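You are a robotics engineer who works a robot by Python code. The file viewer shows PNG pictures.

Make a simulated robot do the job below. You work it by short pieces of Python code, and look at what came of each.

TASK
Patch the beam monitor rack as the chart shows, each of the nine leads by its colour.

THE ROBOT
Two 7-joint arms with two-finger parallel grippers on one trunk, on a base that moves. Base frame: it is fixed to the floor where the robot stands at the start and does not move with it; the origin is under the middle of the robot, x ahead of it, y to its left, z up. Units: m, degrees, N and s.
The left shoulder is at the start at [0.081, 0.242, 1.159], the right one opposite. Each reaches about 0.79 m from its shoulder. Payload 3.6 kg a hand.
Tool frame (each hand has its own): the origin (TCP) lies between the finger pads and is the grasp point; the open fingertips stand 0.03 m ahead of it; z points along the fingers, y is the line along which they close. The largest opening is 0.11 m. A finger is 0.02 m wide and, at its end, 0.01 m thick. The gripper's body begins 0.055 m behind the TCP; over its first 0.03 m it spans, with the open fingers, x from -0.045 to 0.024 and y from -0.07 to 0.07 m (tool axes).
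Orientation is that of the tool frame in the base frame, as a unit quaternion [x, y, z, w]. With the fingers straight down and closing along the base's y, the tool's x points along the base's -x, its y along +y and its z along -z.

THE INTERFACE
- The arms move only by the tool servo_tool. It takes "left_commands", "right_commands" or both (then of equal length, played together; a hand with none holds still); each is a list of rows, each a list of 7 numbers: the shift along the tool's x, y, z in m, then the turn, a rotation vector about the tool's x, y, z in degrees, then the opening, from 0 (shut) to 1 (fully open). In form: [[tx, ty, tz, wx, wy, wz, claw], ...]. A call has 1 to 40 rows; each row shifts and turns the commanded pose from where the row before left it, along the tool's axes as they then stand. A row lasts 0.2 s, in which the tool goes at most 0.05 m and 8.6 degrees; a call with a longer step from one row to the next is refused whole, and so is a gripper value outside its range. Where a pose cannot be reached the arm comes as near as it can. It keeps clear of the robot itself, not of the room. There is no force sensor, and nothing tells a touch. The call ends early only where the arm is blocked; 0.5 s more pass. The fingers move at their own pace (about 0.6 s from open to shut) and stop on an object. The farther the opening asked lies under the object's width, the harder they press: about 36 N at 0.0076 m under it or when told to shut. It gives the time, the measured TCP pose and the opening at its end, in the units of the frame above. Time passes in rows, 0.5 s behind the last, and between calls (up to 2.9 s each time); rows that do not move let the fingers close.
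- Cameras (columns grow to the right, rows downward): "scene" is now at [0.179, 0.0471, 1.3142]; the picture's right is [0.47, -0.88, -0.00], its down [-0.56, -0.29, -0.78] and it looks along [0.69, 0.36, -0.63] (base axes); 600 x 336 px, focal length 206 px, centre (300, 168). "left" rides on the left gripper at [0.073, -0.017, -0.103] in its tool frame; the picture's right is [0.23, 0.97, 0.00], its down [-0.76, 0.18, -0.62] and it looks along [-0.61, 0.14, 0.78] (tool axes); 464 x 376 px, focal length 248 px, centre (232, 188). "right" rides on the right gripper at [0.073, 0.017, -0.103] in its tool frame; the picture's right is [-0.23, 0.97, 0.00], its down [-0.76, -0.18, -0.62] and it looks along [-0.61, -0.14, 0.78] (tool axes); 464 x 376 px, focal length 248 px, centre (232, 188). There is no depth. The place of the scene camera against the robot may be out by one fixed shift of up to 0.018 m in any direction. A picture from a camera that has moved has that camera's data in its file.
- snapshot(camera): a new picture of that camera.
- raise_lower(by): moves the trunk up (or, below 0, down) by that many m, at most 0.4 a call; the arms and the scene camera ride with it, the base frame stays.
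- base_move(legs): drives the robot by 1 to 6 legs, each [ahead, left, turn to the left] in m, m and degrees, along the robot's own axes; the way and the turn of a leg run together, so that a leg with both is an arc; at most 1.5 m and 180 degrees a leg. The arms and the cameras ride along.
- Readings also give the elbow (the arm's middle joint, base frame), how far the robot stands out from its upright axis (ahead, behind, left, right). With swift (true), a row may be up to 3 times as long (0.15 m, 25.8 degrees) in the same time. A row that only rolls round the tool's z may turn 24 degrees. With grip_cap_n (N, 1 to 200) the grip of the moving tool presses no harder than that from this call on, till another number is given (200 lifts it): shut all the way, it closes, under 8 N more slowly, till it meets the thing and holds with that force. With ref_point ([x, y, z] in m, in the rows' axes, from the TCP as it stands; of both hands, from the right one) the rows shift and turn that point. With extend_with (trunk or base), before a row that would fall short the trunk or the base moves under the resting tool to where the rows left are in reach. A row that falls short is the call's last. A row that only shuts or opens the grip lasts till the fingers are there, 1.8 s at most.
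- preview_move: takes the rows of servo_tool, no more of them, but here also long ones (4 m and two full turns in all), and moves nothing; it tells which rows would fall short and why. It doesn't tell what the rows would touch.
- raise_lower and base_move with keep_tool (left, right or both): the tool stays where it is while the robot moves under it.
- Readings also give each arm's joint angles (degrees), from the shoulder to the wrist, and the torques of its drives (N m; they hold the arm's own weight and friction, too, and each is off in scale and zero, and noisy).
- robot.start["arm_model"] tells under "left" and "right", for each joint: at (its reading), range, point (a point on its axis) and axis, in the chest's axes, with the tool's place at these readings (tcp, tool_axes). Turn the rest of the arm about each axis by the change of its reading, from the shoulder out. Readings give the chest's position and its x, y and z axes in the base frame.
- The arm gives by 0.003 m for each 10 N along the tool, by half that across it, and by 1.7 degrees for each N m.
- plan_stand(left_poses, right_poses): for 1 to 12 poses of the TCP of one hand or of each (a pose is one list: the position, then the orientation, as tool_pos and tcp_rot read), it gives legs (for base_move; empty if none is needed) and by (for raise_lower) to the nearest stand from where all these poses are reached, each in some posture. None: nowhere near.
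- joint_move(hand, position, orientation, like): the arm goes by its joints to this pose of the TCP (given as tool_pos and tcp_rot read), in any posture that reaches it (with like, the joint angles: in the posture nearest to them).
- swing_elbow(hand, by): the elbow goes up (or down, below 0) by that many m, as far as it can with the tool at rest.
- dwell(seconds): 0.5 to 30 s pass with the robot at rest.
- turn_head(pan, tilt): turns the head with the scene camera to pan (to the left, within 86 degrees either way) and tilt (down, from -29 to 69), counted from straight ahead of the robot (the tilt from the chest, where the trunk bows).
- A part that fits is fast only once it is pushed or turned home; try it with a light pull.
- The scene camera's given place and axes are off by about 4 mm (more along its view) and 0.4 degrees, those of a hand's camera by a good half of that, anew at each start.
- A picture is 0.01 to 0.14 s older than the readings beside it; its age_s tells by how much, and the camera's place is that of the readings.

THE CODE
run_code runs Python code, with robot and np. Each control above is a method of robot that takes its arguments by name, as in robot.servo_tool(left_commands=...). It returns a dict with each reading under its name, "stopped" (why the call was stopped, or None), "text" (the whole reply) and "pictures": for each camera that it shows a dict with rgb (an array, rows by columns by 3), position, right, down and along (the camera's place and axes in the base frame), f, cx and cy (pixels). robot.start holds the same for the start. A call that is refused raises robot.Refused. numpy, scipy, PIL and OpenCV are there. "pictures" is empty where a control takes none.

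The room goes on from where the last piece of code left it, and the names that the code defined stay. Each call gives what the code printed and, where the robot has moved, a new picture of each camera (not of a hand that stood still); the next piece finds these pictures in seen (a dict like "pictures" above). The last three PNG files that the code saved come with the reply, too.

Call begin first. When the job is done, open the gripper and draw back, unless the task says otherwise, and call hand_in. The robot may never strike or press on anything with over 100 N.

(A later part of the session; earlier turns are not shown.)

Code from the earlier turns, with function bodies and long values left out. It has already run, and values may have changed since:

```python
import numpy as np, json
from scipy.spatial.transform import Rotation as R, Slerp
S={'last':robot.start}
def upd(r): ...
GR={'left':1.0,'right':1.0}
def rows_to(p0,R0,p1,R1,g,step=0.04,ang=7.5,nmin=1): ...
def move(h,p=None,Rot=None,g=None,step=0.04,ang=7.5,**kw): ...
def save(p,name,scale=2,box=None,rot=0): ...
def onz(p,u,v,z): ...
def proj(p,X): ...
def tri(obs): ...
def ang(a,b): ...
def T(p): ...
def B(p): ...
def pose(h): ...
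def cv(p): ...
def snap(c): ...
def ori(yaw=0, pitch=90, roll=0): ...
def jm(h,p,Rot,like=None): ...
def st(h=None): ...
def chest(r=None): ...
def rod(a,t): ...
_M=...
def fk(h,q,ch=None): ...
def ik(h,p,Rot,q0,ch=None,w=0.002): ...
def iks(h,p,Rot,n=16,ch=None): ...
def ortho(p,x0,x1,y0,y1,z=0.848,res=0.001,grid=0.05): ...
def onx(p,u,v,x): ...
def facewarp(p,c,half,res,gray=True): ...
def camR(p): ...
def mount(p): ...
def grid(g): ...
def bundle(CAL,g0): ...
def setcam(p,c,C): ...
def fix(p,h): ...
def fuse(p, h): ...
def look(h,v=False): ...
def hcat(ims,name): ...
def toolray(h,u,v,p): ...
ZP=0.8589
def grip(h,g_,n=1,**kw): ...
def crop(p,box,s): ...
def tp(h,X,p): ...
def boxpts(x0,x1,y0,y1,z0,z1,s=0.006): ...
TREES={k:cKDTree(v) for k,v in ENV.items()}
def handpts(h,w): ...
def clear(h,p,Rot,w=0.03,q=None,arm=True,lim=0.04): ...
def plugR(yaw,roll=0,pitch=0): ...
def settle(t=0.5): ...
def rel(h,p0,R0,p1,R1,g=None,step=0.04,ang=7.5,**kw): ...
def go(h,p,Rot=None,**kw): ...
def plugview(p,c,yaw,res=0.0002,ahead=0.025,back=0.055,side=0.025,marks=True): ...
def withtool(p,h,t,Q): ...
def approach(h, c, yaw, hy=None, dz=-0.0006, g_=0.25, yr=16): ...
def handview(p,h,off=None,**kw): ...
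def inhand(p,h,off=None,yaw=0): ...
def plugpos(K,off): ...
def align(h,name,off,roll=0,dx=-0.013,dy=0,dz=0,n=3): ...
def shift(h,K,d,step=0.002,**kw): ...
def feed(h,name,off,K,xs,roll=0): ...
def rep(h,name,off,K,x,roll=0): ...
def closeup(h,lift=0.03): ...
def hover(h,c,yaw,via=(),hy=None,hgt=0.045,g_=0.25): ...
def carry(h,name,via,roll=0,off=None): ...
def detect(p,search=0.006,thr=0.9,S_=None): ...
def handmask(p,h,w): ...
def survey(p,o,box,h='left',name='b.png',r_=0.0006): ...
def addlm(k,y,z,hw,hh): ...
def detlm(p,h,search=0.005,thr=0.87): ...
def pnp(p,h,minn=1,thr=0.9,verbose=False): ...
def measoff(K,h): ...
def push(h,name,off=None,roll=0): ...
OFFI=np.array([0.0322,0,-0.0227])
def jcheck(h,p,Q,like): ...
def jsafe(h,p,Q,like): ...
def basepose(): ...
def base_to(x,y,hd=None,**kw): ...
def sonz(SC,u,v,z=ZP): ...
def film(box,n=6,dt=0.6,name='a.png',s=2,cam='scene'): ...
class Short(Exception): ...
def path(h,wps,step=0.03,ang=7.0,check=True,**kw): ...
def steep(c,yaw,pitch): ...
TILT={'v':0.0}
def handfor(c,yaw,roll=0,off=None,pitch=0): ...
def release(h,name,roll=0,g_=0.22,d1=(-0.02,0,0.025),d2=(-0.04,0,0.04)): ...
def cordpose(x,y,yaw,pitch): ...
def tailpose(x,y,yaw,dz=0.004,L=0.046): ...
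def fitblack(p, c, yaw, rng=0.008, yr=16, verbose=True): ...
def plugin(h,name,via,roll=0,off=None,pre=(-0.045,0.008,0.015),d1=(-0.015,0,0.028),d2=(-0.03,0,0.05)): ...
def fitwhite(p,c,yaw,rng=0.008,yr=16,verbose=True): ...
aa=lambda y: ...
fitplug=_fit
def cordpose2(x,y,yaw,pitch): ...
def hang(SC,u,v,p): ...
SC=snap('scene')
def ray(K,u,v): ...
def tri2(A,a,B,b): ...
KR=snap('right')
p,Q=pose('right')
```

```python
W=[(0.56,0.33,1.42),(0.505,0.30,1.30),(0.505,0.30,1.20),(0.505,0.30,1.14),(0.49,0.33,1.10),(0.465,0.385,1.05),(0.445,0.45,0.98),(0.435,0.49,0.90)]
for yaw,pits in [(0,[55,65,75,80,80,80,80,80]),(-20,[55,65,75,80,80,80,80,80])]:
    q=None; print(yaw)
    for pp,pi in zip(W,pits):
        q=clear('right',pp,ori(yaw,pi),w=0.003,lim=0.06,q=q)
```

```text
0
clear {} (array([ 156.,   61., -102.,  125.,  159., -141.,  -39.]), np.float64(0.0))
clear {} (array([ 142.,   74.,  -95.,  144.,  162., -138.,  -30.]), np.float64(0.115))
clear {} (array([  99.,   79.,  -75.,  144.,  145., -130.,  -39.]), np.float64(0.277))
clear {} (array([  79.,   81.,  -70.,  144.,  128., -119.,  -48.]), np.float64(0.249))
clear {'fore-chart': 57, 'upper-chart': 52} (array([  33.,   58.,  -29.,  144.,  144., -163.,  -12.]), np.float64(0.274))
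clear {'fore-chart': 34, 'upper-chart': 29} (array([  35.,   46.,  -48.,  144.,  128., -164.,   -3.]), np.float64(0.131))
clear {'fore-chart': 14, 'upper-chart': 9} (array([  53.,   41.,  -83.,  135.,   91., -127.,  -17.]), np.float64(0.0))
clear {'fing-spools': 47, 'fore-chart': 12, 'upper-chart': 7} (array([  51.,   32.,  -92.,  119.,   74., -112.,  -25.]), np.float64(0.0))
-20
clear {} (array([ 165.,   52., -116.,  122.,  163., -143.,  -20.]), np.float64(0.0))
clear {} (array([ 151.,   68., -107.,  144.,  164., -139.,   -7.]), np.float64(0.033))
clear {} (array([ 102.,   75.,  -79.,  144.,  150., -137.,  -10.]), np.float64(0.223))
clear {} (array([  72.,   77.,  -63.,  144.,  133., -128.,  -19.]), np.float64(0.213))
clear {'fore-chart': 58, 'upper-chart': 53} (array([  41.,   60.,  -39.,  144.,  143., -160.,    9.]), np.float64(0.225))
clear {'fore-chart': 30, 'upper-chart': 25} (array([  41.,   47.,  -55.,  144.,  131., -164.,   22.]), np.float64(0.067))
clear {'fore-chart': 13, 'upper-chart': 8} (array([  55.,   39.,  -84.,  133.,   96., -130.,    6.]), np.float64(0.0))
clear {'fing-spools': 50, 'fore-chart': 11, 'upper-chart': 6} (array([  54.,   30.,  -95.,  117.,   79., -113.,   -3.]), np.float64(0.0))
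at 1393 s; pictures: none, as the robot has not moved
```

```python
ch0=chest(); print(ch0)
def chest_at(x,y,hd,dz=0):
    b,a=basepose(); Rz=R.from_euler('z',hd-a,degrees=True)
    c=np.array(ch0[0])-np.r_[b,0]
    return (Rz.apply(c)+[x,y,dz], Rz.as_matrix()@ch0[1])
def armclear(h,p,Q,q,ch):
    q,e=ik(h,np.array(p,float),Q,q,ch); pts=fk(h,q,ch)[2]; o={}
    for k,(P,rad) in {'fore':(np.linspace(pts[3],pts[5],40),0.055),'upper':(np.linspace(pts[1],pts[3],30),0.06)}.items():
        for n,t in TREES.items():
            d=t.query(P)[0].min()-rad
            if d<0.08: o[k+'-'+n]=round(d*1000)
    return q,e,o
for stand in [(0.10,0.65,0),(0.10,0.62,15),(0.10,0.72,10)]:
  for yaw,pit in [(0,60),(20,60)]:
    ch=chest_at(*stand); q=np.array(S['last']['right_joint angles']); print(stand,yaw,pit)
    for pp in W:
        q,e,o=armclear('right',pp,ori(yaw,pit),q,ch); print('  ',pp,np.round(q),round(e,2),o)
```

```text
(array([0.1362, 0.4486, 1.3146]), array([[ 0.8694, -0.4915,  0.0498],
       [ 0.4908,  0.8709,  0.0281],
       [-0.0572,  0.    ,  0.9984]]))
(0.1, 0.65, 0) 0 60
   (0.56, 0.33, 1.42) [ 128.   58.  -84.   99.  138. -124.  -95.] 0.0 {}
   (0.505, 0.3, 1.3) [ 107.   78.  -73.  125.  125. -114.  -96.] 0.0 {}
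   (0.505, 0.3, 1.2) [  77.   83.  -61.  132.  104.  -97. -101.] 0.0 {}
   (0.505, 0.3, 1.14) [  59.   83.  -56.  133.   90.  -87. -103.] 0.0 {}
   (0.49, 0.33, 1.1) [ 54.  80. -60. 137.  79. -87. -95.] 0.0 {}
   (0.465, 0.385, 1.05) [ 50.  70. -67. 141.  67. -94. -80.] 0.0 {}
   (0.445, 0.45, 0.98) [  39.   54.  -72.  137.   52. -103.  -70.] 0.0 {}
   (0.435, 0.49, 0.9) [ 25.  43. -70. 125.  36. -98. -75.] 0.0 {}
(0.1, 0.65, 0) 20 60
   (0.56, 0.33, 1.42) [ 119.   60.  -73.   96.  142. -124. -116.] 0.0 {}
   (0.505, 0.3, 1.3) [  93.   80.  -59.  121.  129. -108. -123.] 0.0 {}
   (0.505, 0.3, 1.2) [  59.   85.  -44.  128.  110.  -87. -132.] 0.0 {}
   (0.505, 0.3, 1.14) [  39.   86.  -36.  129.   97.  -76. -135.] 0.0 {}
   (0.49, 0.33, 1.1) [  42.   84.  -47.  133.   85.  -72. -127.] 0.0 {}
   (0.465, 0.385, 1.05) [  43.   76.  -60.  139.   68.  -76. -112.] 0.0 {}
   (0.445, 0.45, 0.98) [ 39.  61. -72. 137.  50. -83. -99.] 0.0 {}
   (0.435, 0.49, 0.9) [ 30.  50. -75. 125.  35. -79. -98.] 0.0 {}
(0.1, 0.62, 15) 0 60
   (0.56, 0.33, 1.42) [ 142.   73.  -91.  111.  151. -141.  -74.] 0.0 {}
   (0.505, 0.3, 1.3) [  89.   98.  -49.  136.  134. -120.  -87.] 0.0 {}
   (0.505, 0.3, 1.2) [ 112.  105.  -92.  144.  108. -103.  -95.] 0.02 {}
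   (0.505, 0.3, 1.14) [ 111.  107. -107.  144.   91.  -91.  -99.] 0.06 {}
   (0.49, 0.33, 1.1) [  93.  101. -102.  144.   80.  -81.  -92.] 0.22 {}
   (0.465, 0.385, 1.05) [ 58.  84. -81. 144.  67. -87. -71.] 0.37 {}
   (0.445, 0.45, 0.98) [  54.   63.  -97.  144.   50. -106.  -43.] 0.08 {}
   (0.435, 0.49, 0.9) [  38.   52.  -92.  131.   38. -106.  -43.] 0.0 {}
(0.1, 0.62, 15) 20 60
   (0.56, 0.33, 1.42) [ 133.   76.  -80.  109.  152. -136.  -99.] 0.0 {}
   (0.505, 0.3, 1.3) [  94.  103.  -56.  133.  135. -108. -118.] 0.0 {}
   (0.505, 0.3, 1.2) [  86.  111.  -72.  140.  110.  -81. -130.] 0.0 {}
   (0.505, 0.3, 1.14) [  67.  113.  -72.  141.   91.  -60. -132.] 0.0 {}
   (0.49, 0.33, 1.1) [ 109.  109. -115.  144.   84.  -74. -125.] 0.08 {}
   (0.465, 0.385, 1.05) [  70.   94.  -96.  144.   61.  -62. -105.] 0.28 {}
   (0.445, 0.45, 0.98) [ 30.  71. -72. 144.  40. -84. -80.] 0.09 {}
   (0.435, 0.49, 0.9) [ 19.  57. -71. 132.  27. -86. -80.] 0.0 {}
(0.1, 0.72, 10) 0 60
   (0.56, 0.33, 1.42) [ 134.   77.  -83.  101.  146. -141.  -93.] 0.0 {}
   (0.505, 0.3, 1.3) [  96.  103.  -60.  124.  128. -112. -113.] 0.0 {}
   (0.505, 0.3, 1.2) [  81.  111.  -70.  131.  106.  -80. -124.] 0.0 {}
   (0.505, 0.3, 1.14) [  65.  113.  -71.  132.   91.  -61. -125.] 0.0 {}
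   (0.49, 0.33, 1.1) [  50.  111.  -68.  137.   73.  -53. -111.] 0.0 {}
   (0.465, 0.385, 1.05) [ 69. 101. -95. 144.  56. -65. -92.] 0.01 {}
   (0.445, 0.45, 0.98) [ 32.  83. -74. 143.  38. -79. -68.] 0.0 {}
   (0.435, 0.49, 0.9) [ 15.  66. -67. 132.  27. -84. -68.] 0.0 {}
(0.1, 0.72, 10) 20 60
   (0.56, 0.33, 1.42) [ 127.   79.  -75.   97.  150. -137. -117.] 0.0 {}
   (0.505, 0.3, 1.3) [  99.  104.  -64.  118.  135. -107. -139.] 0.0 {}
   (0.505, 0.3, 1.2) [ 103.  111.  -87.  125.  117.  -86. -150.] 0.0 {}
   (0.505, 0.3, 1.14) [  92.  112.  -91.  126.  106.  -68. -157.] 0.0 {}
   (0.49, 0.33, 1.1) [  69.  112.  -83.  132.   91.  -51. -151.] 0.0 {}
   (0.465, 0.385, 1.05) [  53.  106.  -82.  140.   61.  -45. -124.] 0.0 {}
   (0.445, 0.45, 0.98) [ 12.  89. -54. 141.  35. -57. -96.] 0.0 {}
   (0.435, 0.49, 0.9) [ 15.  72. -66. 131.  23. -63. -92.] 0.0 {}
at 1393 s; pictures: none, as the robot has not moved
```

```python
base_to(0.10,0.65,0)
st()
path('right',[([0.49,0.33,1.40],ori(0,50)),([0.47,0.33,1.24],ori(10,58))],step=0.02,ang=5)
upd(robot.dwell(seconds=3))
SC=snap('scene'); KR=look('right'); KL=snap('left'); save(SC,'a.png',2)
```

```text
base (array([0.0984, 0.6441]), -0.3999999999999986) took 9.9 [0.467, 0.305, 0.583, 0.59]
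left [0.5224 0.9439 1.3186] z [ 0.4205 -0.0108 -0.9072] w 0.0246 q [109.4, 64.8, -73.0, 118.9, 134.3, -123.5, -83.6] elbow [0.2896 1.1586 1.3662]
right [0.4648 0.2588 1.4837] z [ 0.6643 -0.2434 -0.7068] w 0.0023 q [144.1, 69.0, -83.6, 113.6, 144.5, -143.9, -66.2] elbow [0.218  0.1252 1.4213]
base [0.0984 0.6441] -0.3999999999999986 chest [0.1183 0.649  1.3155] [0.467, 0.305, 0.583, 0.59] [-0.429, 0.334]
right end [0.4701 0.3283 1.2388] err [ 0.1 -1.7 -1.2] 0.4 w 0.0027 q [101.9, 85.3, -78.3, 138.8, 112.4, -95.3, -106.9]
at 1407 s; pictures: scene, right, left, a.png
```

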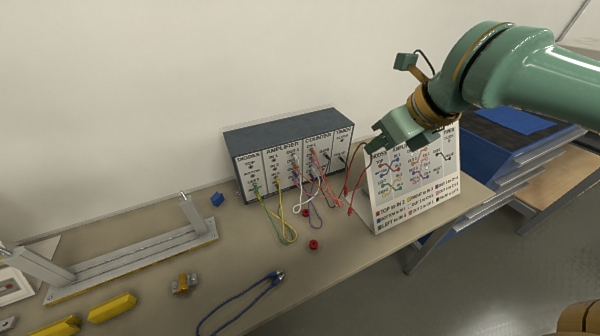

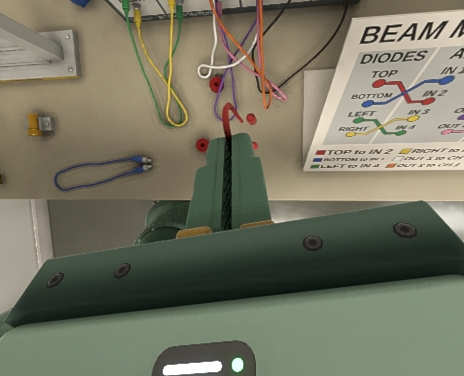

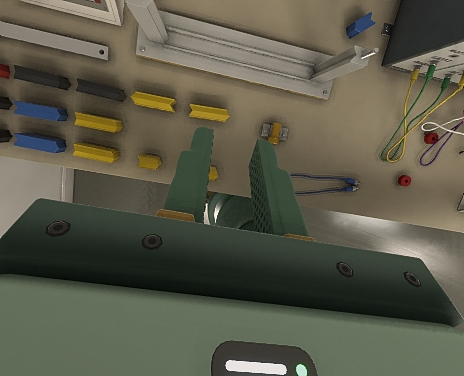

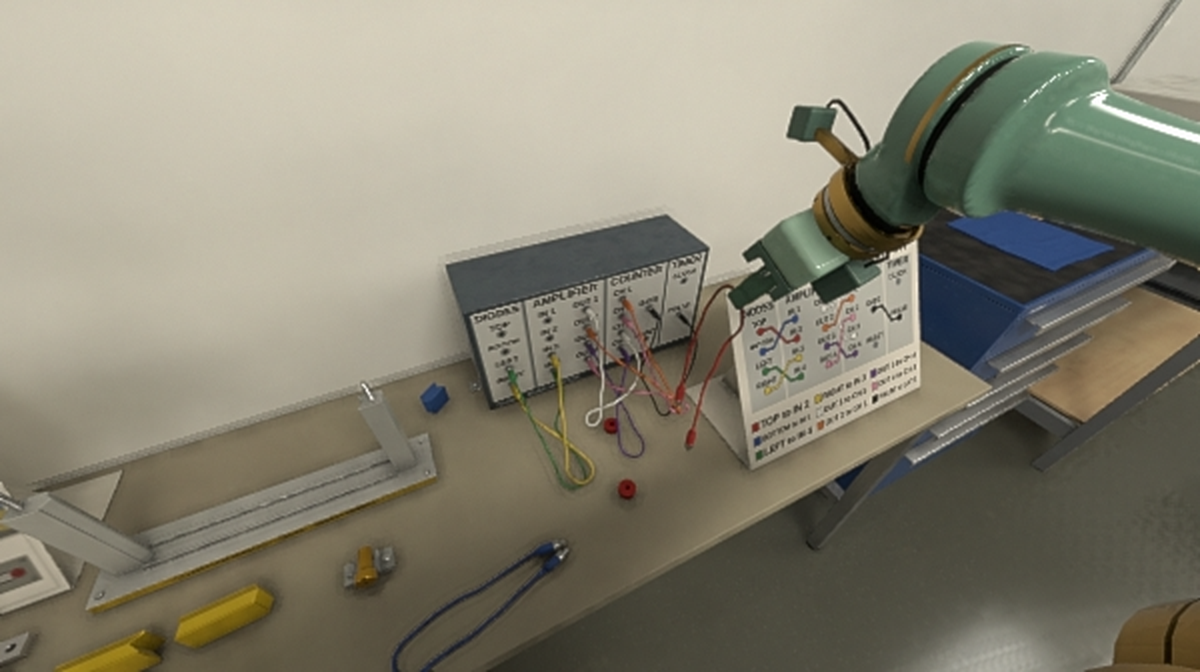

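```python
save(KR,'b.png',6,box=(190,80,290,180))
print(tri2(SC,(346,218),KR,(253,135)), tri2(SC,(340,197),KR,(252,119)))
print(tri2(SC,(346,218),KR,(252,119)), tri2(SC,(340,197),KR,(253,135)))
print(hang(SC,344.5,224,np.array([0.48,0.31,0])))
ortho(KR,0.36,0.76,0.18,0.82,z=0.855,res=0.0007,grid=0.05).save('a.png')
```

```text
(array([0.5094, 0.3227, 0.9194]), np.float64(0.024101575278171642)) (array([0.5349, 0.3274, 0.9888]), np.float64(0.003509478574905033))
(array([0.5281, 0.3193, 0.9053]), np.float64(0.047734632133981124)) (array([0.5172, 0.3314, 1.0048]), np.float64(0.014444993704545227))
[0.493  0.3224 0.8989]
at 1407 s; pictures: b.png, a.png
```

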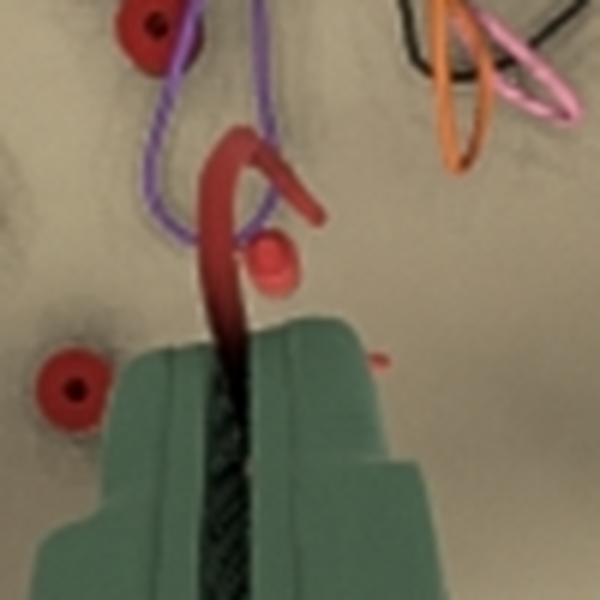

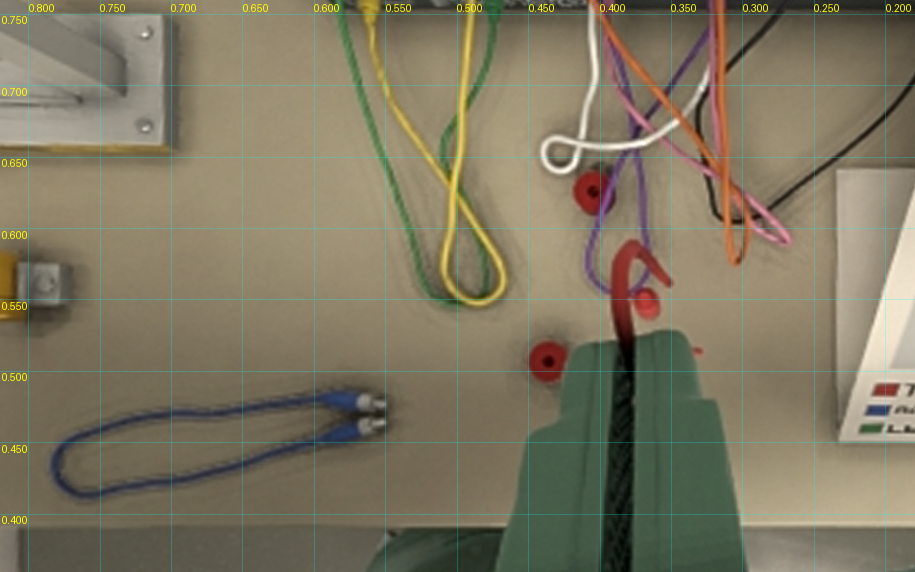

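```python
print(tri2(SC,(340,197),KR,(235.5,124)), tri2(SC,(346,218),KR,(246,148)))
Wl=[([0.455,0.285,1.21],ori(10,58)),([0.455,0.285,1.18],ori(10,58))]
for pp,QQ in Wl: clear('right',pp,QQ,w=0.003,lim=0.06)
path('right',Wl,step=0.008)
upd(robot.dwell(seconds=1.5))
SC=snap('scene'); KR=look('right'); save(SC,'a.png',4,box=(250,120,420,290))
```

```text
(array([0.521 , 0.346 , 1.0167]), np.float64(0.012957809089311463)) (array([0.4902, 0.3359, 0.9488]), np.float64(0.014362780055382862))
clear {} (array([  72.,   97.,  -57.,  139.,  107.,  -82., -121.]), np.float64(0.0))
clear {} (array([  67.,   98.,  -59.,  140.,   99.,  -75., -122.]), np.float64(0.0))
right end [0.4522 0.2853 1.1805] err [-2.8  0.3  0.5] 0.5 w 0.0027 q [94.2, 96.9, -84.2, 140.6, 99.6, -81.0, -120.2]
at 1415 s; pictures: scene, right, a.png
```

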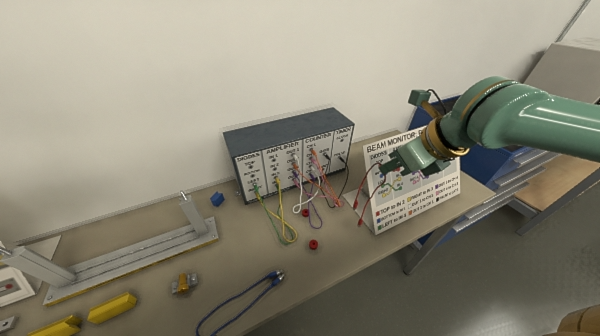

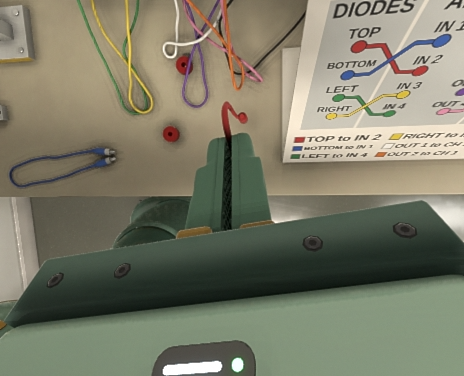

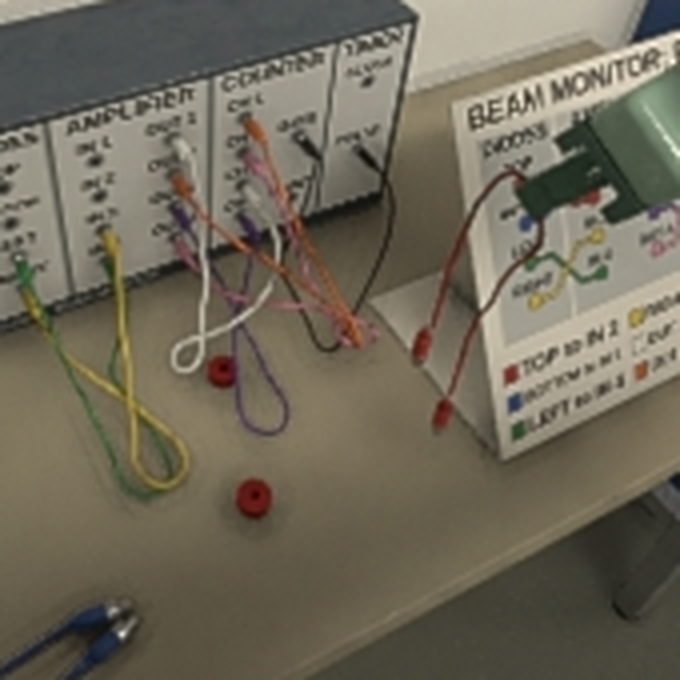

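```python
Wl=[([0.453,0.287,1.158],ori(10,58)),([0.448,0.32,1.13],ori(12,58)),([0.44,0.35,1.095],ori(15,58))]
for pp,QQ in Wl: clear('right',pp,QQ,w=0.003,lim=0.06)
path('right',Wl,step=0.008)
upd(robot.dwell(seconds=0.5))
SC=snap('scene'); KR=look('right'); save(SC,'a.png',4,box=(250,120,420,290))
```

```text
clear {} (array([  61.,   99.,  -59.,  141.,   92.,  -70., -122.]), np.float64(0.0))
clear {} (array([  79.,   93.,  -82.,  144.,   84.,  -73., -115.]), np.float64(0.012))
clear {} (array([  71.,   88.,  -83.,  144.,   74.,  -70., -112.]), np.float64(0.093))
Traceback (most recent call last):
  File "code144", line 3, in <module>
    path('right',Wl,step=0.008)
    ~~~~^^^^^^^^^^^^^^^^^^^^^^^
  File "code53", line 9, in path
    if 'would fall short' in t and 'no row' not in t: raise Short(t[:500])
                                                      ^^^^^^^^^^^^^^^^^^^^
Short: right hand would fall short: row 3, 4 (row 3: joint 4 at its end (1 is at the shoulder); short by 0.025 m and 1.0 degrees; the last pose is in reach with the trunk moved by 0.05 m; with extend_with the robot looks for a place from which the rows are in reach)
at 1419 s; pictures: scene
```

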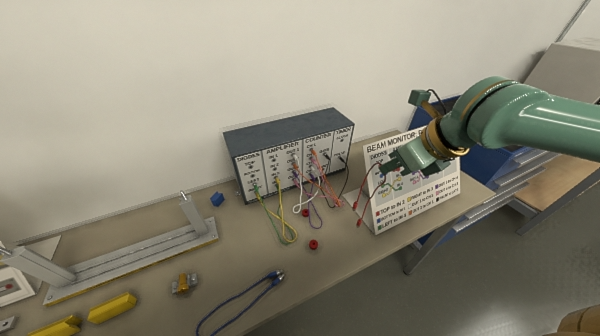

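```python
base_to(0.04,0.66,None,keep_tool='right')
st()
for pp,QQ in Wl+[([0.43,0.42,1.03],ori(20,60)),([0.425,0.48,0.96],ori(20,60)),([0.42,0.50,0.91],ori(20,60))]: clear('right',pp,QQ,w=0.003,lim=0.06)
path('right',Wl,step=0.008)
upd(robot.dwell(seconds=0.5))
SC=snap('scene'); KR=look('right'); save(SC,'a.png',4,box=(250,120,420,290))
```

```text
base (array([0.0386, 0.6652]), -0.5) took 9.4 [0.466, 0.327, 0.582, 0.619]
left [0.4626 0.96   1.3199] z [ 0.4205 -0.0104 -0.9073] w 0.0246 q [109.4, 64.8, -72.9, 118.9, 134.2, -123.4, -83.6] elbow [0.2305 1.1727 1.3638]
right [0.4522 0.2859 1.1796] z [ 0.5184  0.0838 -0.851 ] w 0.0027 q [92.5, 88.7, -83.6, 128.1, 99.4, -79.4, -125.3] elbow [0.1118 0.1091 1.315 ]
base [0.0386 0.6652] -0.5 chest [0.06   0.6633 1.3148] [0.466, 0.327, 0.582, 0.619] [-0.429, 0.334]
clear {} (array([  50.,   88.,  -45.,  128.,   95.,  -76., -126.]), np.float64(0.0))
clear {} (array([  56.,   85.,  -56.,  132.,   87.,  -75., -121.]), np.float64(0.0))
clear {} (array([  61.,   82.,  -69.,  134.,   78.,  -71., -117.]), np.float64(0.0))
clear {} (array([  58.,   69.,  -78.,  134.,   64.,  -75., -108.]), np.float64(0.0))
clear {} (array([ 49.,  54., -81., 127.,  50., -78., -98.]), np.float64(0.0))
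clear {} (array([ 51.,  49., -92., 120.,  40., -73., -93.]), np.float64(0.0))
right end [0.4404 0.3489 1.0953] err [ 0.4 -1.1  0.3] 0.3 w 0.0027 q [81.0, 82.7, -90.2, 134.3, 76.5, -67.4, -116.6]
at 1432 s; pictures: scene, right, left, a.png
```

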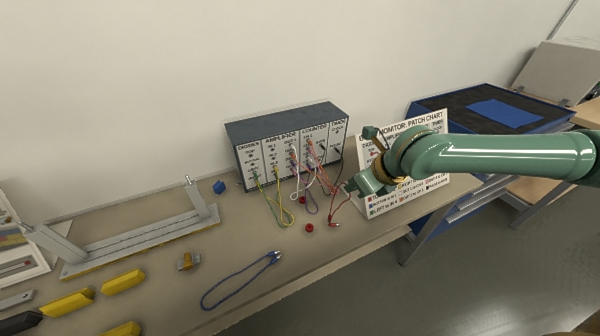

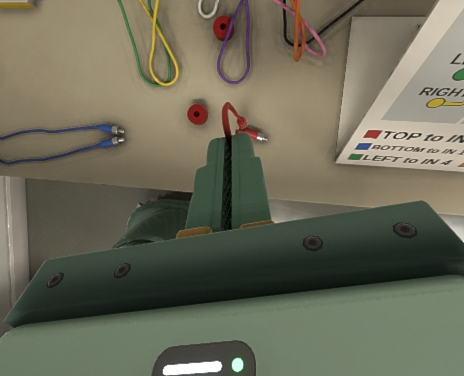

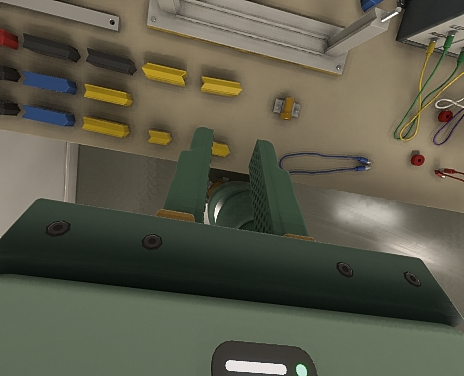

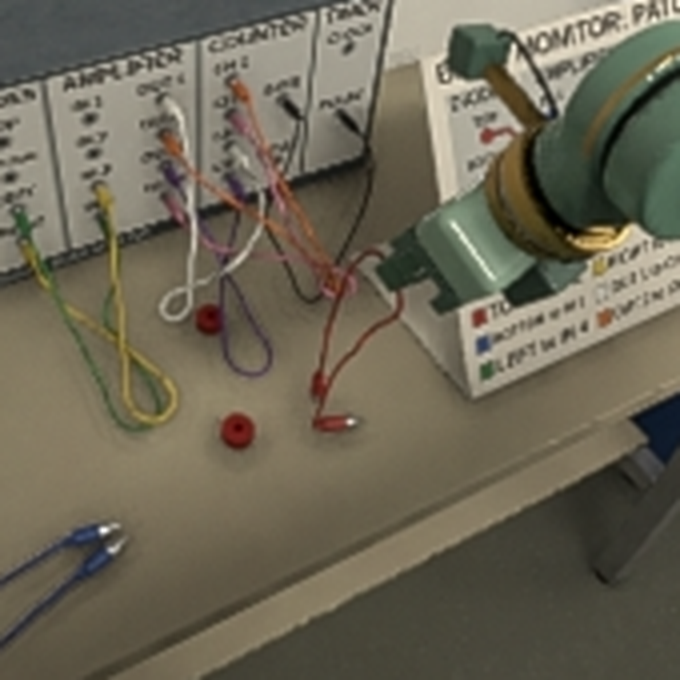

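```python
Wl=[([0.438,0.365,1.075],ori(15,58)),([0.43,0.425,1.035],ori(18,60)),([0.425,0.485,0.98],ori(20,60))]
path('right',Wl,step=0.008)
upd(robot.dwell(seconds=0.5))
SC=snap('scene'); KR=look('right'); save(SC,'a.png',5,box=(250,170,400,290))
ortho(KR,0.36,0.60,0.22,0.66,z=0.857,res=0.0005,grid=0.05).save('b.png')
```

```text
right end [0.424  0.4847 0.9787] err [-1.  -0.3 -1.3] 0.5 w 0.0027 q [67.9, 54.3, -99.1, 130.0, 51.6, -76.9, -88.6]
at 1440 s; pictures: scene, right, a.png, b.png
```

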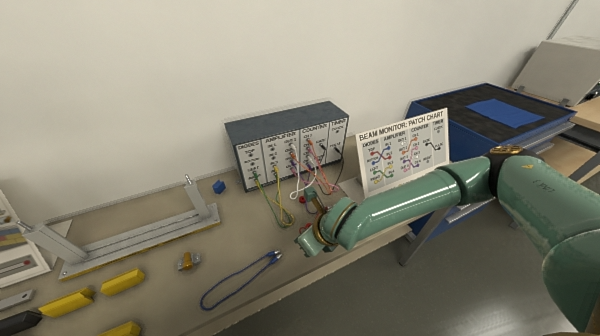

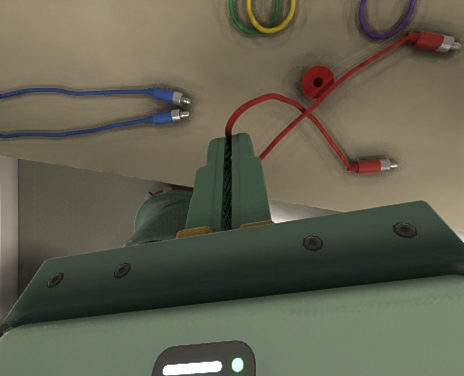

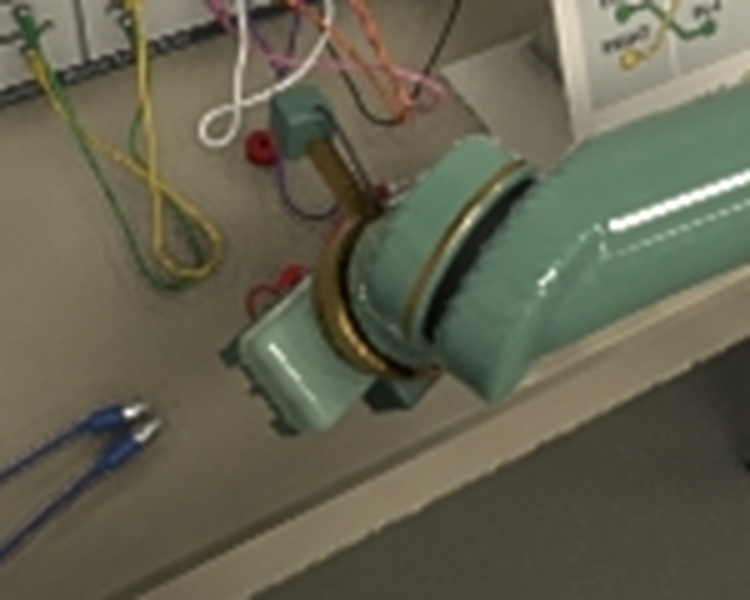

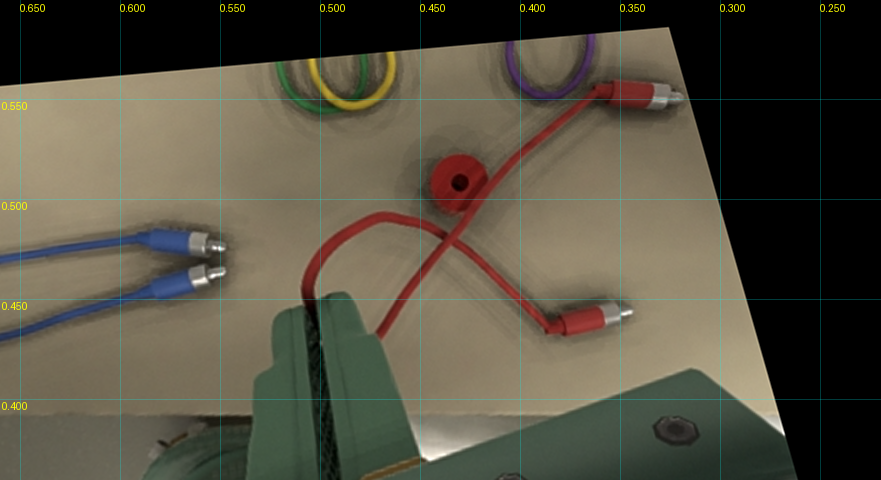

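```python
clear('right',[0.425,0.495,0.905],ori(20,60),w=0.02)
path('right',[([0.423,0.495,0.94],ori(20,60)),([0.423,0.495,0.905],ori(20,60))],step=0.008)
K1=look('right')
grip('right',0.2,3)
path('right',[([0.42,0.495,0.96],ori(20,60))],step=0.012)
path('right',[([0.44,0.44,1.06],ori(10,60))],step=0.03)
KR=look('right')
ortho(K1,0.36,0.60,0.22,0.66,z=0.857,res=0.0005,grid=0.05).save('a.png')
ortho(KR,0.36,0.64,0.22,0.66,z=0.857,res=0.0005,grid=0.05).save('b.png')
```

```text
clear {} (array([ 53.,  49., -93., 119.,  40., -70., -93.]), np.float64(0.0))
right end [0.4229 0.496  0.9024] err [-0.1  1.  -2.6] 0.4 w 0.0025 q [59.2, 48.6, -101.5, 119.0, 39.1, -68.7, -88.8]
right end [0.4196 0.4924 0.9584] err [-0.4 -2.6 -1.6] 0.4 w 0.0217 q [64.5, 52.2, -99.4, 127.9, 48.0, -76.1, -87.5]
right end [0.4427 0.4429 1.0628] err [2.7 2.9 2.8] 0.2 w 0.0217 q [77.9, 62.3, -92.2, 135.4, 69.9, -85.1, -85.6]
at 1447 s; pictures: scene, right, a.png, b.png
```

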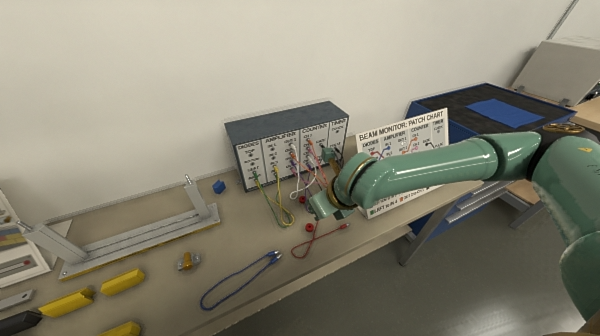

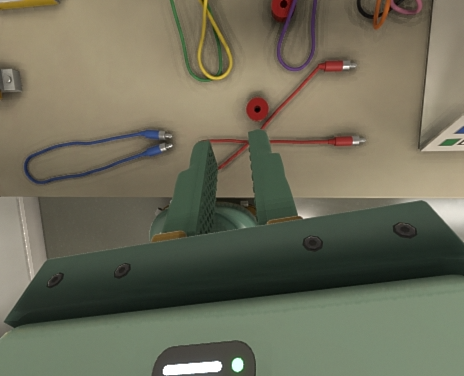

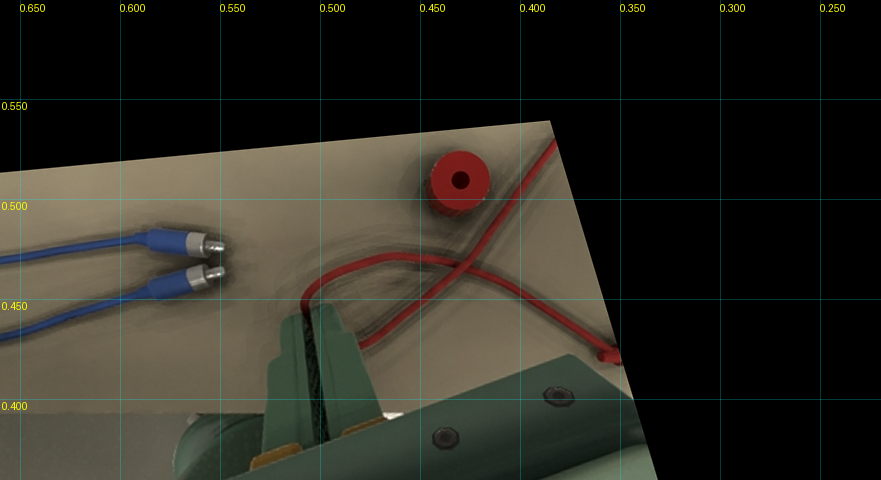

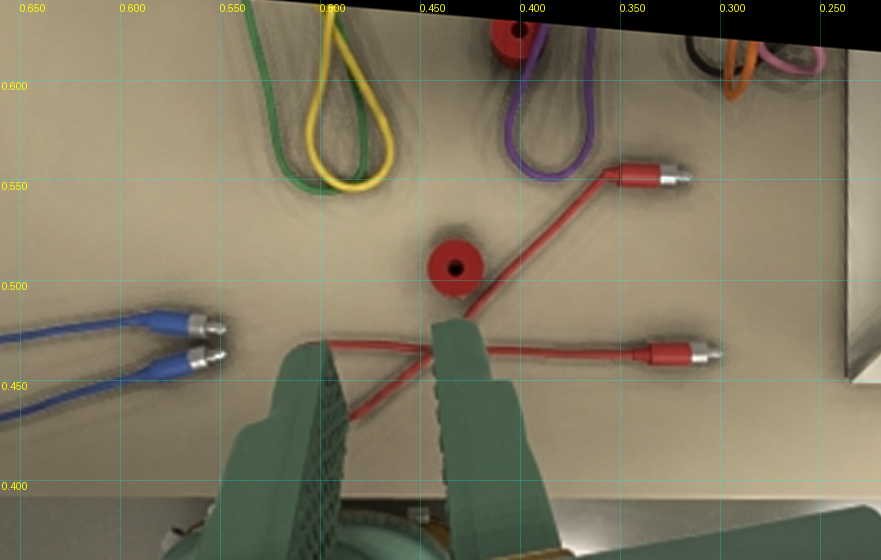

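```python
path('right',[([0.46,0.36,1.20],ori(0,60)),([0.45,0.20,1.36],ori(-20,55))],step=0.03)
base_to(0.10,0.32,0)
upd(robot.raise_lower(by=-0.05))
upd(robot.turn_head(pan=12,tilt=48))
st()
```

```text
right end [0.4485 0.2009 1.3602] err [-1.5  0.9  0.2] 0.5 w 0.0217 q [111.4, 81.8, -70.0, 113.1, 124.5, -125.5, -90.2]
base (array([0.1012, 0.3211]), -0.6000000000000014) took 2.6 [0.467, 0.315, 0.584, 0.611]
left [0.5287 0.6191 1.2693] z [ 0.4226 -0.0093 -0.9063] w 0.0246 q [107.1, 65.2, -67.6, 121.0, 136.4, -127.0, -80.3] elbow [0.3062 0.8357 1.3098]
right [ 0.5118 -0.1416  1.3091] z [ 0.5417 -0.1956 -0.8175] w 0.0217 q [93.9, 81.6, -47.7, 114.7, 127.8, -132.4, -86.1] elbow [ 0.2189 -0.2244  1.284 ]
base [0.1011 0.3215] -0.6000000000000014 chest [0.1343 0.3239 1.2667] [0.467, 0.315, 0.585, 0.615] [-0.382, 0.381]
at 1455 s; pictures: scene, right, left
```

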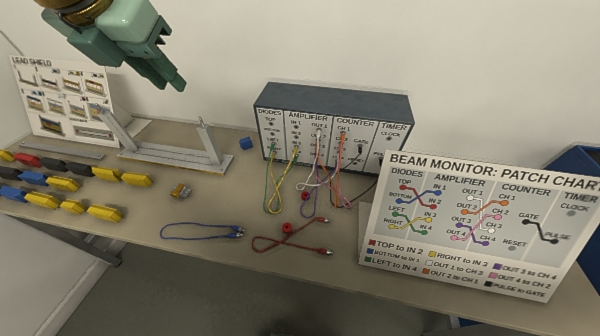

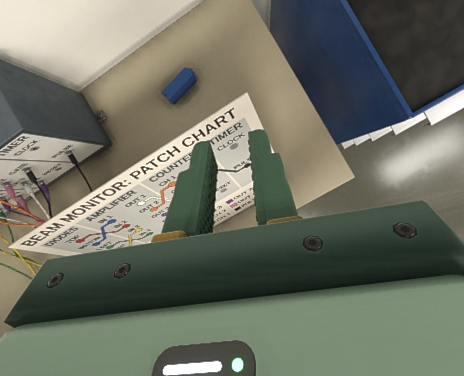

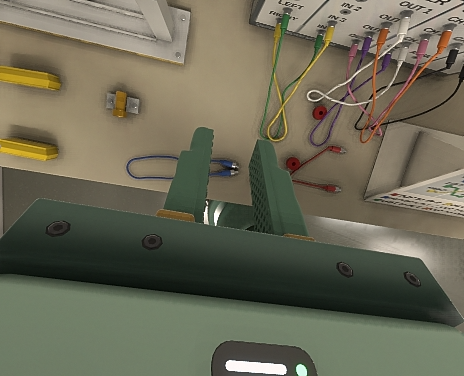

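```python
cB,yB=fitplug(KR,[0.551,0.322,ZP],-90); cA,yA=fitplug(KR,[0.463,0.307,ZP],-90); print(cB,yB,cA,yA)
for c,hy in [(cB,-70),(cB,-76),(cA,-70),(cA,-76)]:
    p,Q=handfor(c,hy); print(c,hy,p); q=None
    for dz in (0.2,0.085,0): q=clear('left',p+[0,0,dz],Q,w=0.024,q=q)
print(_M['left'][5])
```

```text
plug [0.5508 0.3234 0.8589] yaw -92.5 shift [-1.4  0.6 -2.5] score 0.38
plug [0.4629 0.3081 0.8589] yaw -90.1 shift [-1.1 -0.1 -0.1] score 0.38
[0.5508 0.3234 0.8589] -92.45078733019382 [0.4629 0.3081 0.8589] -90.13252419419447
[0.5508 0.3234 0.8589] -70 [0.5396 0.3543 0.8805]
clear {} (array([  64.,   39.,  -63.,  120.,   89.,  -72., -157.]), np.float64(0.0))
clear {} (array([  58.,   40.,  -77.,  112.,   75.,  -52., -167.]), np.float64(0.0))
clear {'fing-spools': 39, 'body-spools': 13, 'body-table': 35} (array([  69.,   36., -103.,  100.,   62.,  -26., -165.]), np.float64(0.0))
[0.5508 0.3234 0.8589] -76 [0.5429 0.3554 0.8805]
clear {} (array([  47.,   27.,  -40.,  116.,   97.,  -96., -164.]), np.float64(0.0))
clear {} (array([  98.,   32., -127.,  108.,   77.,  -13., -169.]), np.float64(0.0))
clear {'fing-spools': 37, 'body-spools': 13, 'body-table': 35} (array([  91.,   25., -134.,   97.,  -10.,   -3.,  -89.]), np.float64(0.0))
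[0.4629 0.3081 0.8589] -70 [0.4516 0.339  0.8805]
clear {} (array([  63.,   40.,  -69.,  137.,   79.,  -76., -137.]), np.float64(0.0))
clear {} (array([  58.,   42.,  -86.,  128.,   55.,  -55., -144.]), np.float64(0.0))
clear {'body-spools': 13, 'body-table': 35} (array([  59.,   39., -101.,  116.,   38.,  -38., -141.]), np.float64(0.0))
[0.4629 0.3081 0.8589] -76 [0.4549 0.34   0.8805]
clear {} (array([  63.,   41.,  -67.,  134.,   85.,  -74., -148.]), np.float64(0.0))
clear {} (array([  58.,   42.,  -84.,  125.,   65.,  -53., -158.]), np.float64(0.0))
clear {'body-spools': 13, 'body-table': 35} (array([  60.,   39., -100.,  113.,   50.,  -34., -157.]), np.float64(0.0))
[[ -66.  170.]
 [ -23.  147.]
 [-147.  147.]
 [   2.  144.]
 [-164.  164.]
 [-164.  164.]
 [-172.  172.]]
at 1455 s; pictures: none, as the robot has not moved
```

```python
GR['left']=0.22
path('left',[([0.49,0.52,1.13],ori(-40,55)),([0.44,0.50,0.99],ori(-65,50))],step=0.03)
K=look('left')
ortho(K,0.38,0.60,0.28,0.58,z=0.856,res=0.0004,grid=0.05).save('a.png')
save(K,'b.png',2)
```

```text
left end [0.4394 0.4993 0.9882] err [-0.6 -0.7 -1.8] 0.3 w 0.0246 q [43.6, 72.9, -66.1, 137.9, 75.8, -50.4, -168.5]
at 1458 s; pictures: scene, left, a.png, b.png
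```

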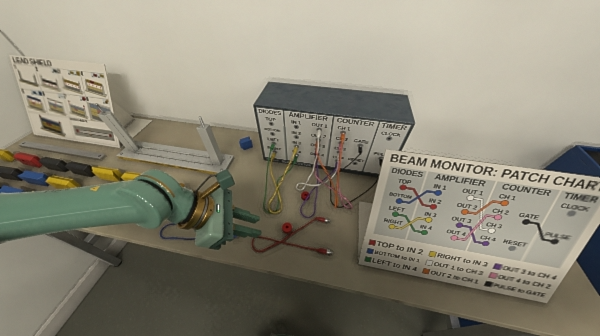

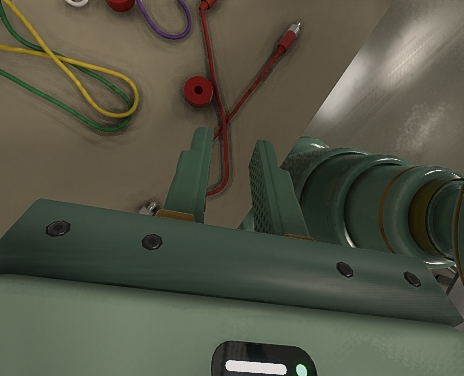

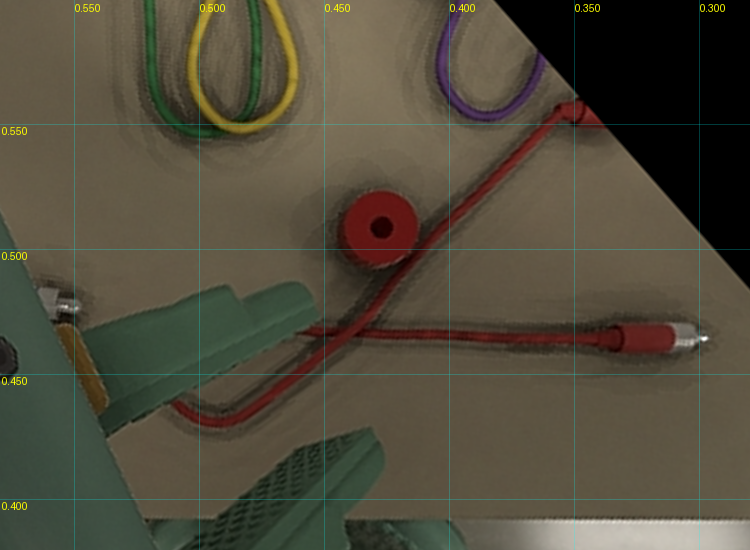

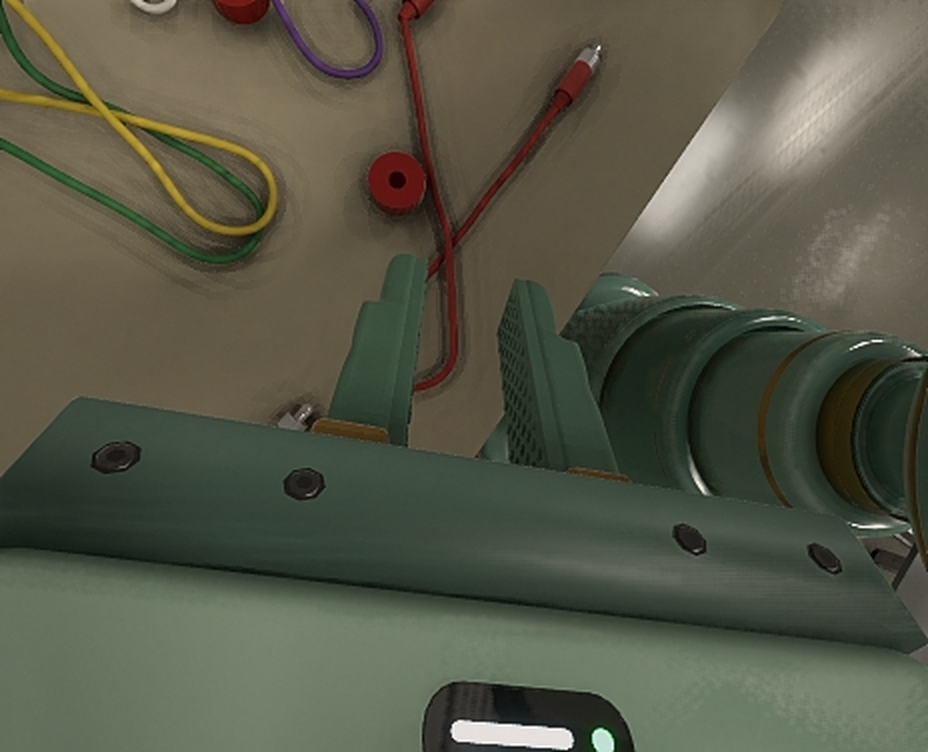

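```python
c,y=fitplug(K,cA,yA)
c,y=hover('left',c,y,g_=0.22,hy=-76,via=[([0.45,0.40,0.99],ori(-70,47))])
c,y,K=approach('left',c,y,g_=0.24,yr=8,hy=-76)
```

```text
plug [0.4635 0.3057 0.8589] yaw -93.6 shift [ 2.4  1.7 -3.5] score 0.36
clear {'body-spools': 13, 'body-table': 35} (array([  59.,   39.,  -99.,  113.,   50.,  -35., -158.]), np.float64(0.0))
left end [0.455  0.3386 0.9273] err [-0.5  1.   1.8] 0.3 w 0.0246 q [42.6, 39.5, -72.8, 120.5, 64.1, -56.3, -167.7]
plug [0.4822 0.3057 0.8589] yaw -65.3 shift [ 0.9 10.4 28.3] score 0.18
h 0.03 tool-aim [-2.9 -0.6 -0.3] n 0 plug [0.4658 0.3067 0.8589] yaw -88.4 shift [ -6.3  -7.7 -23.1] score 0.45
h 0.01 tool-aim [ 0.9  0.  -0.1] n 0 plug [0.4652 0.3061 0.8589] yaw -88.9 shift [ 0.6 -0.4 -0.5] score 0.42
h 0.004 tool-aim [ 0.1 -0.1 -0.1] n 0 
h 0.0 tool-aim [0.5 0.2 0.1] n 0
at 1466 s; pictures: scene, left, a.png
```

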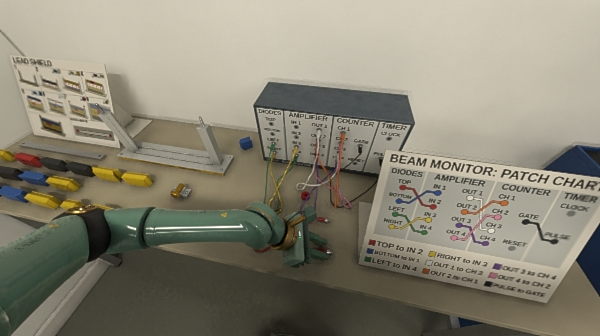

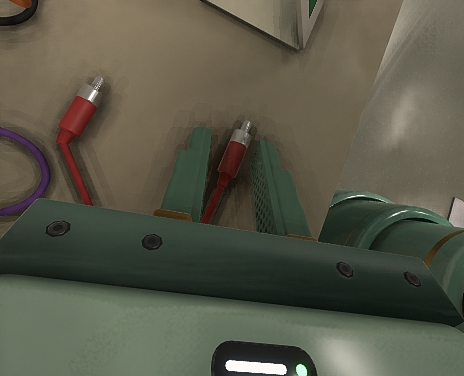

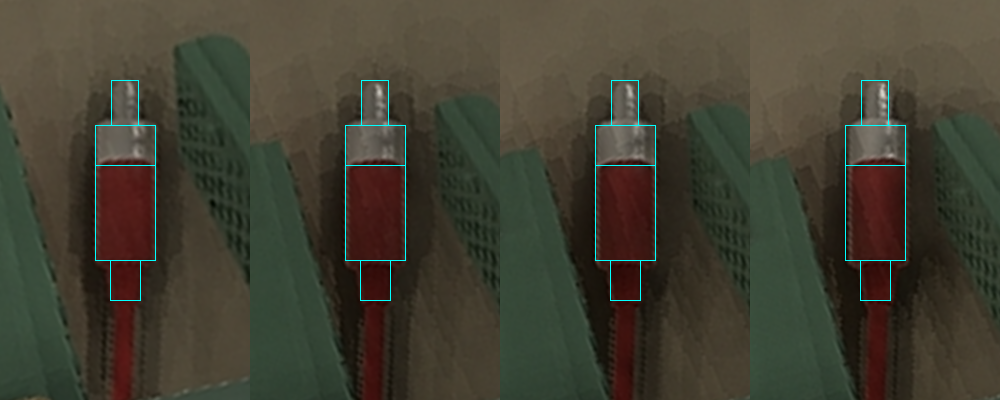

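```python
for g_ in (0.2,0.16): grip('left',g_,2)
K=closeup('left'); off=measoff(K,'left'); print(off,OFFI,TILT)
```

```text
width 0.0104 grasp z 0.8807350726485448 0.8789696714074883
in-hand shift mm 0.9 edge 0.183
[ 0.0331  0.     -0.0227] [ 0.0322  0.     -0.0227] {'v': 0.0}
at 1471 s; pictures: scene, left, b.png
```

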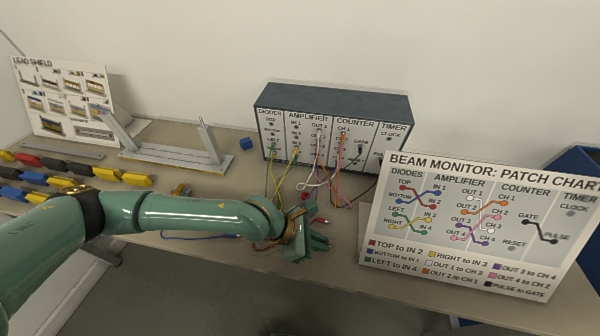

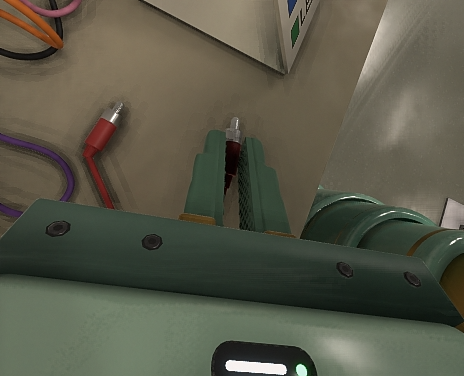

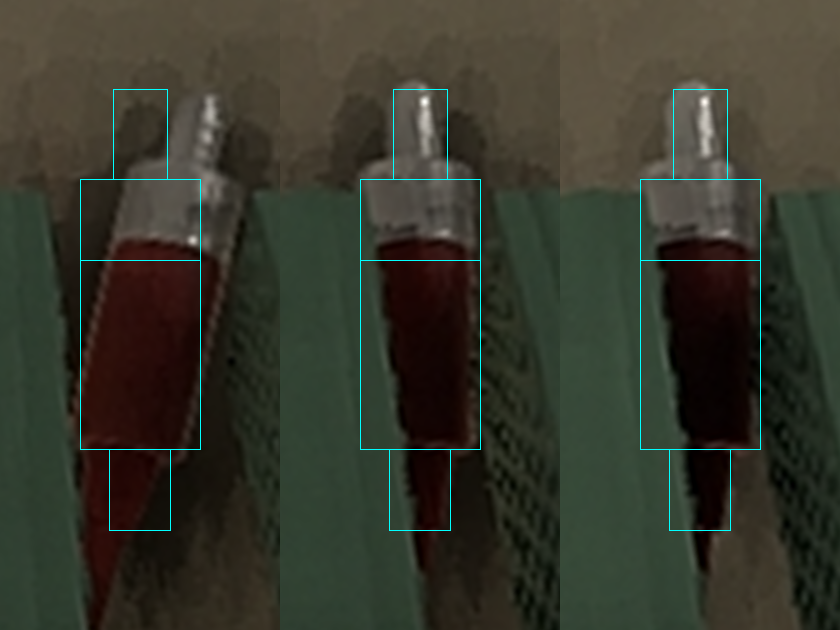

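```python
Wl=[([0.455,0.36,1.0],ori(-68,45)),([0.47,0.36,1.10],ori(-58,45)),([0.48,0.36,1.20],ori(-50,45))]
W2=[([0.485,0.35,1.32],ori(-45,45)),([0.49,0.35,1.45],ori(-35,45))]
q=None
for pp,QQ in Wl+W2: q=clear('left',pp,QQ,w=0.011,q=q)
path('left',Wl,step=0.015,ang=4)
SC=snap('scene'); save(SC,'a.png',4,box=(200,110,400,290))
```

```text
clear {} (array([  70.,   47.,  -93.,  133.,   57.,  -52., -138.]), np.float64(0.0))
clear {} (array([  78.,   45.,  -81.,  140.,   73.,  -72., -119.]), np.float64(0.0))
clear {} (array([  94.,   41.,  -73.,  139.,   93.,  -85., -104.]), np.float64(0.0))
clear {} (array([112.,  35., -67., 126., 115., -95., -98.]), np.float64(0.0))
clear {} (array([ 129.,   27.,  -64.,  105.,  132., -110.,  -92.]), np.float64(0.0))
left end [0.48   0.3581 1.2024] err [-0.  -1.9  2.4] 0.3 w 0.0104 q [92.6, 40.0, -71.0, 138.4, 93.4, -87.1, -103.9]
at 1476 s; pictures: scene, left, a.png
```

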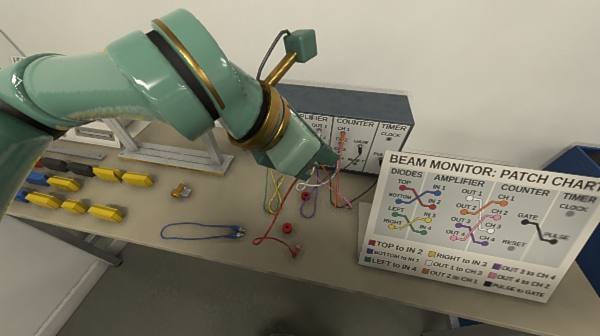

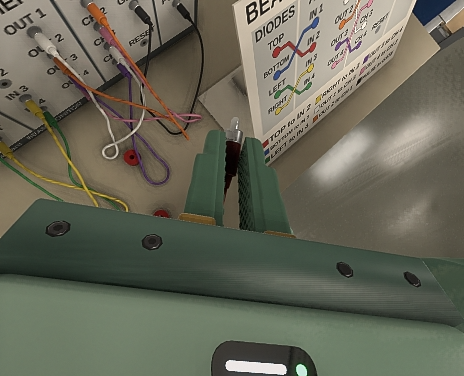

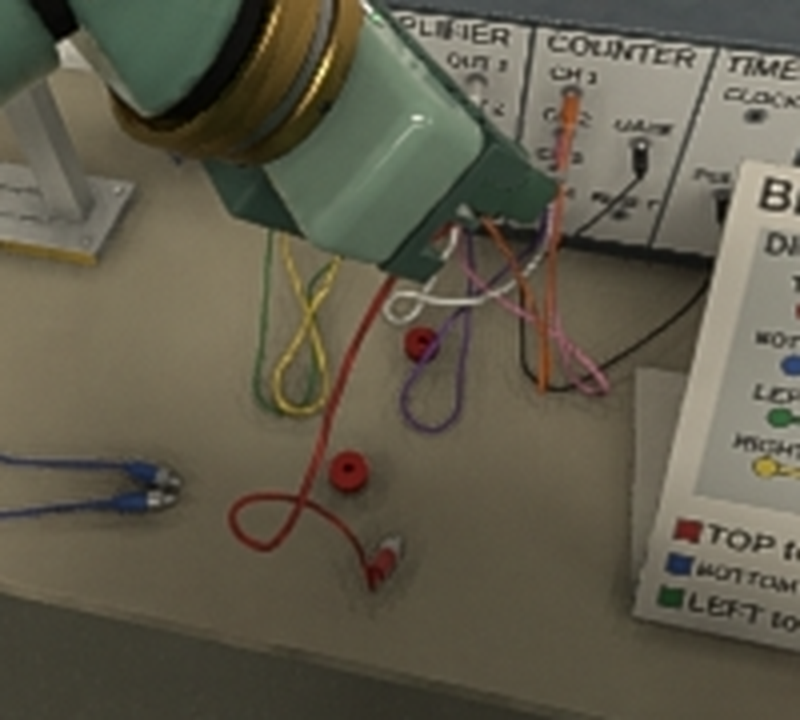

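```python
path('left',W2,step=0.015,ang=4)
upd(robot.dwell(seconds=1.5))
SC=snap('scene'); save(SC,'a.png',3,box=(170,0,420,290))
```

```text
left end [0.488  0.3521 1.4484] err [-2.   2.1 -1.6] 0.2 w 0.0104 q [131.9, 28.3, -68.3, 105.7, 132.1, -105.9, -94.1]
at 1483 s; pictures: scene, left, a.png
```

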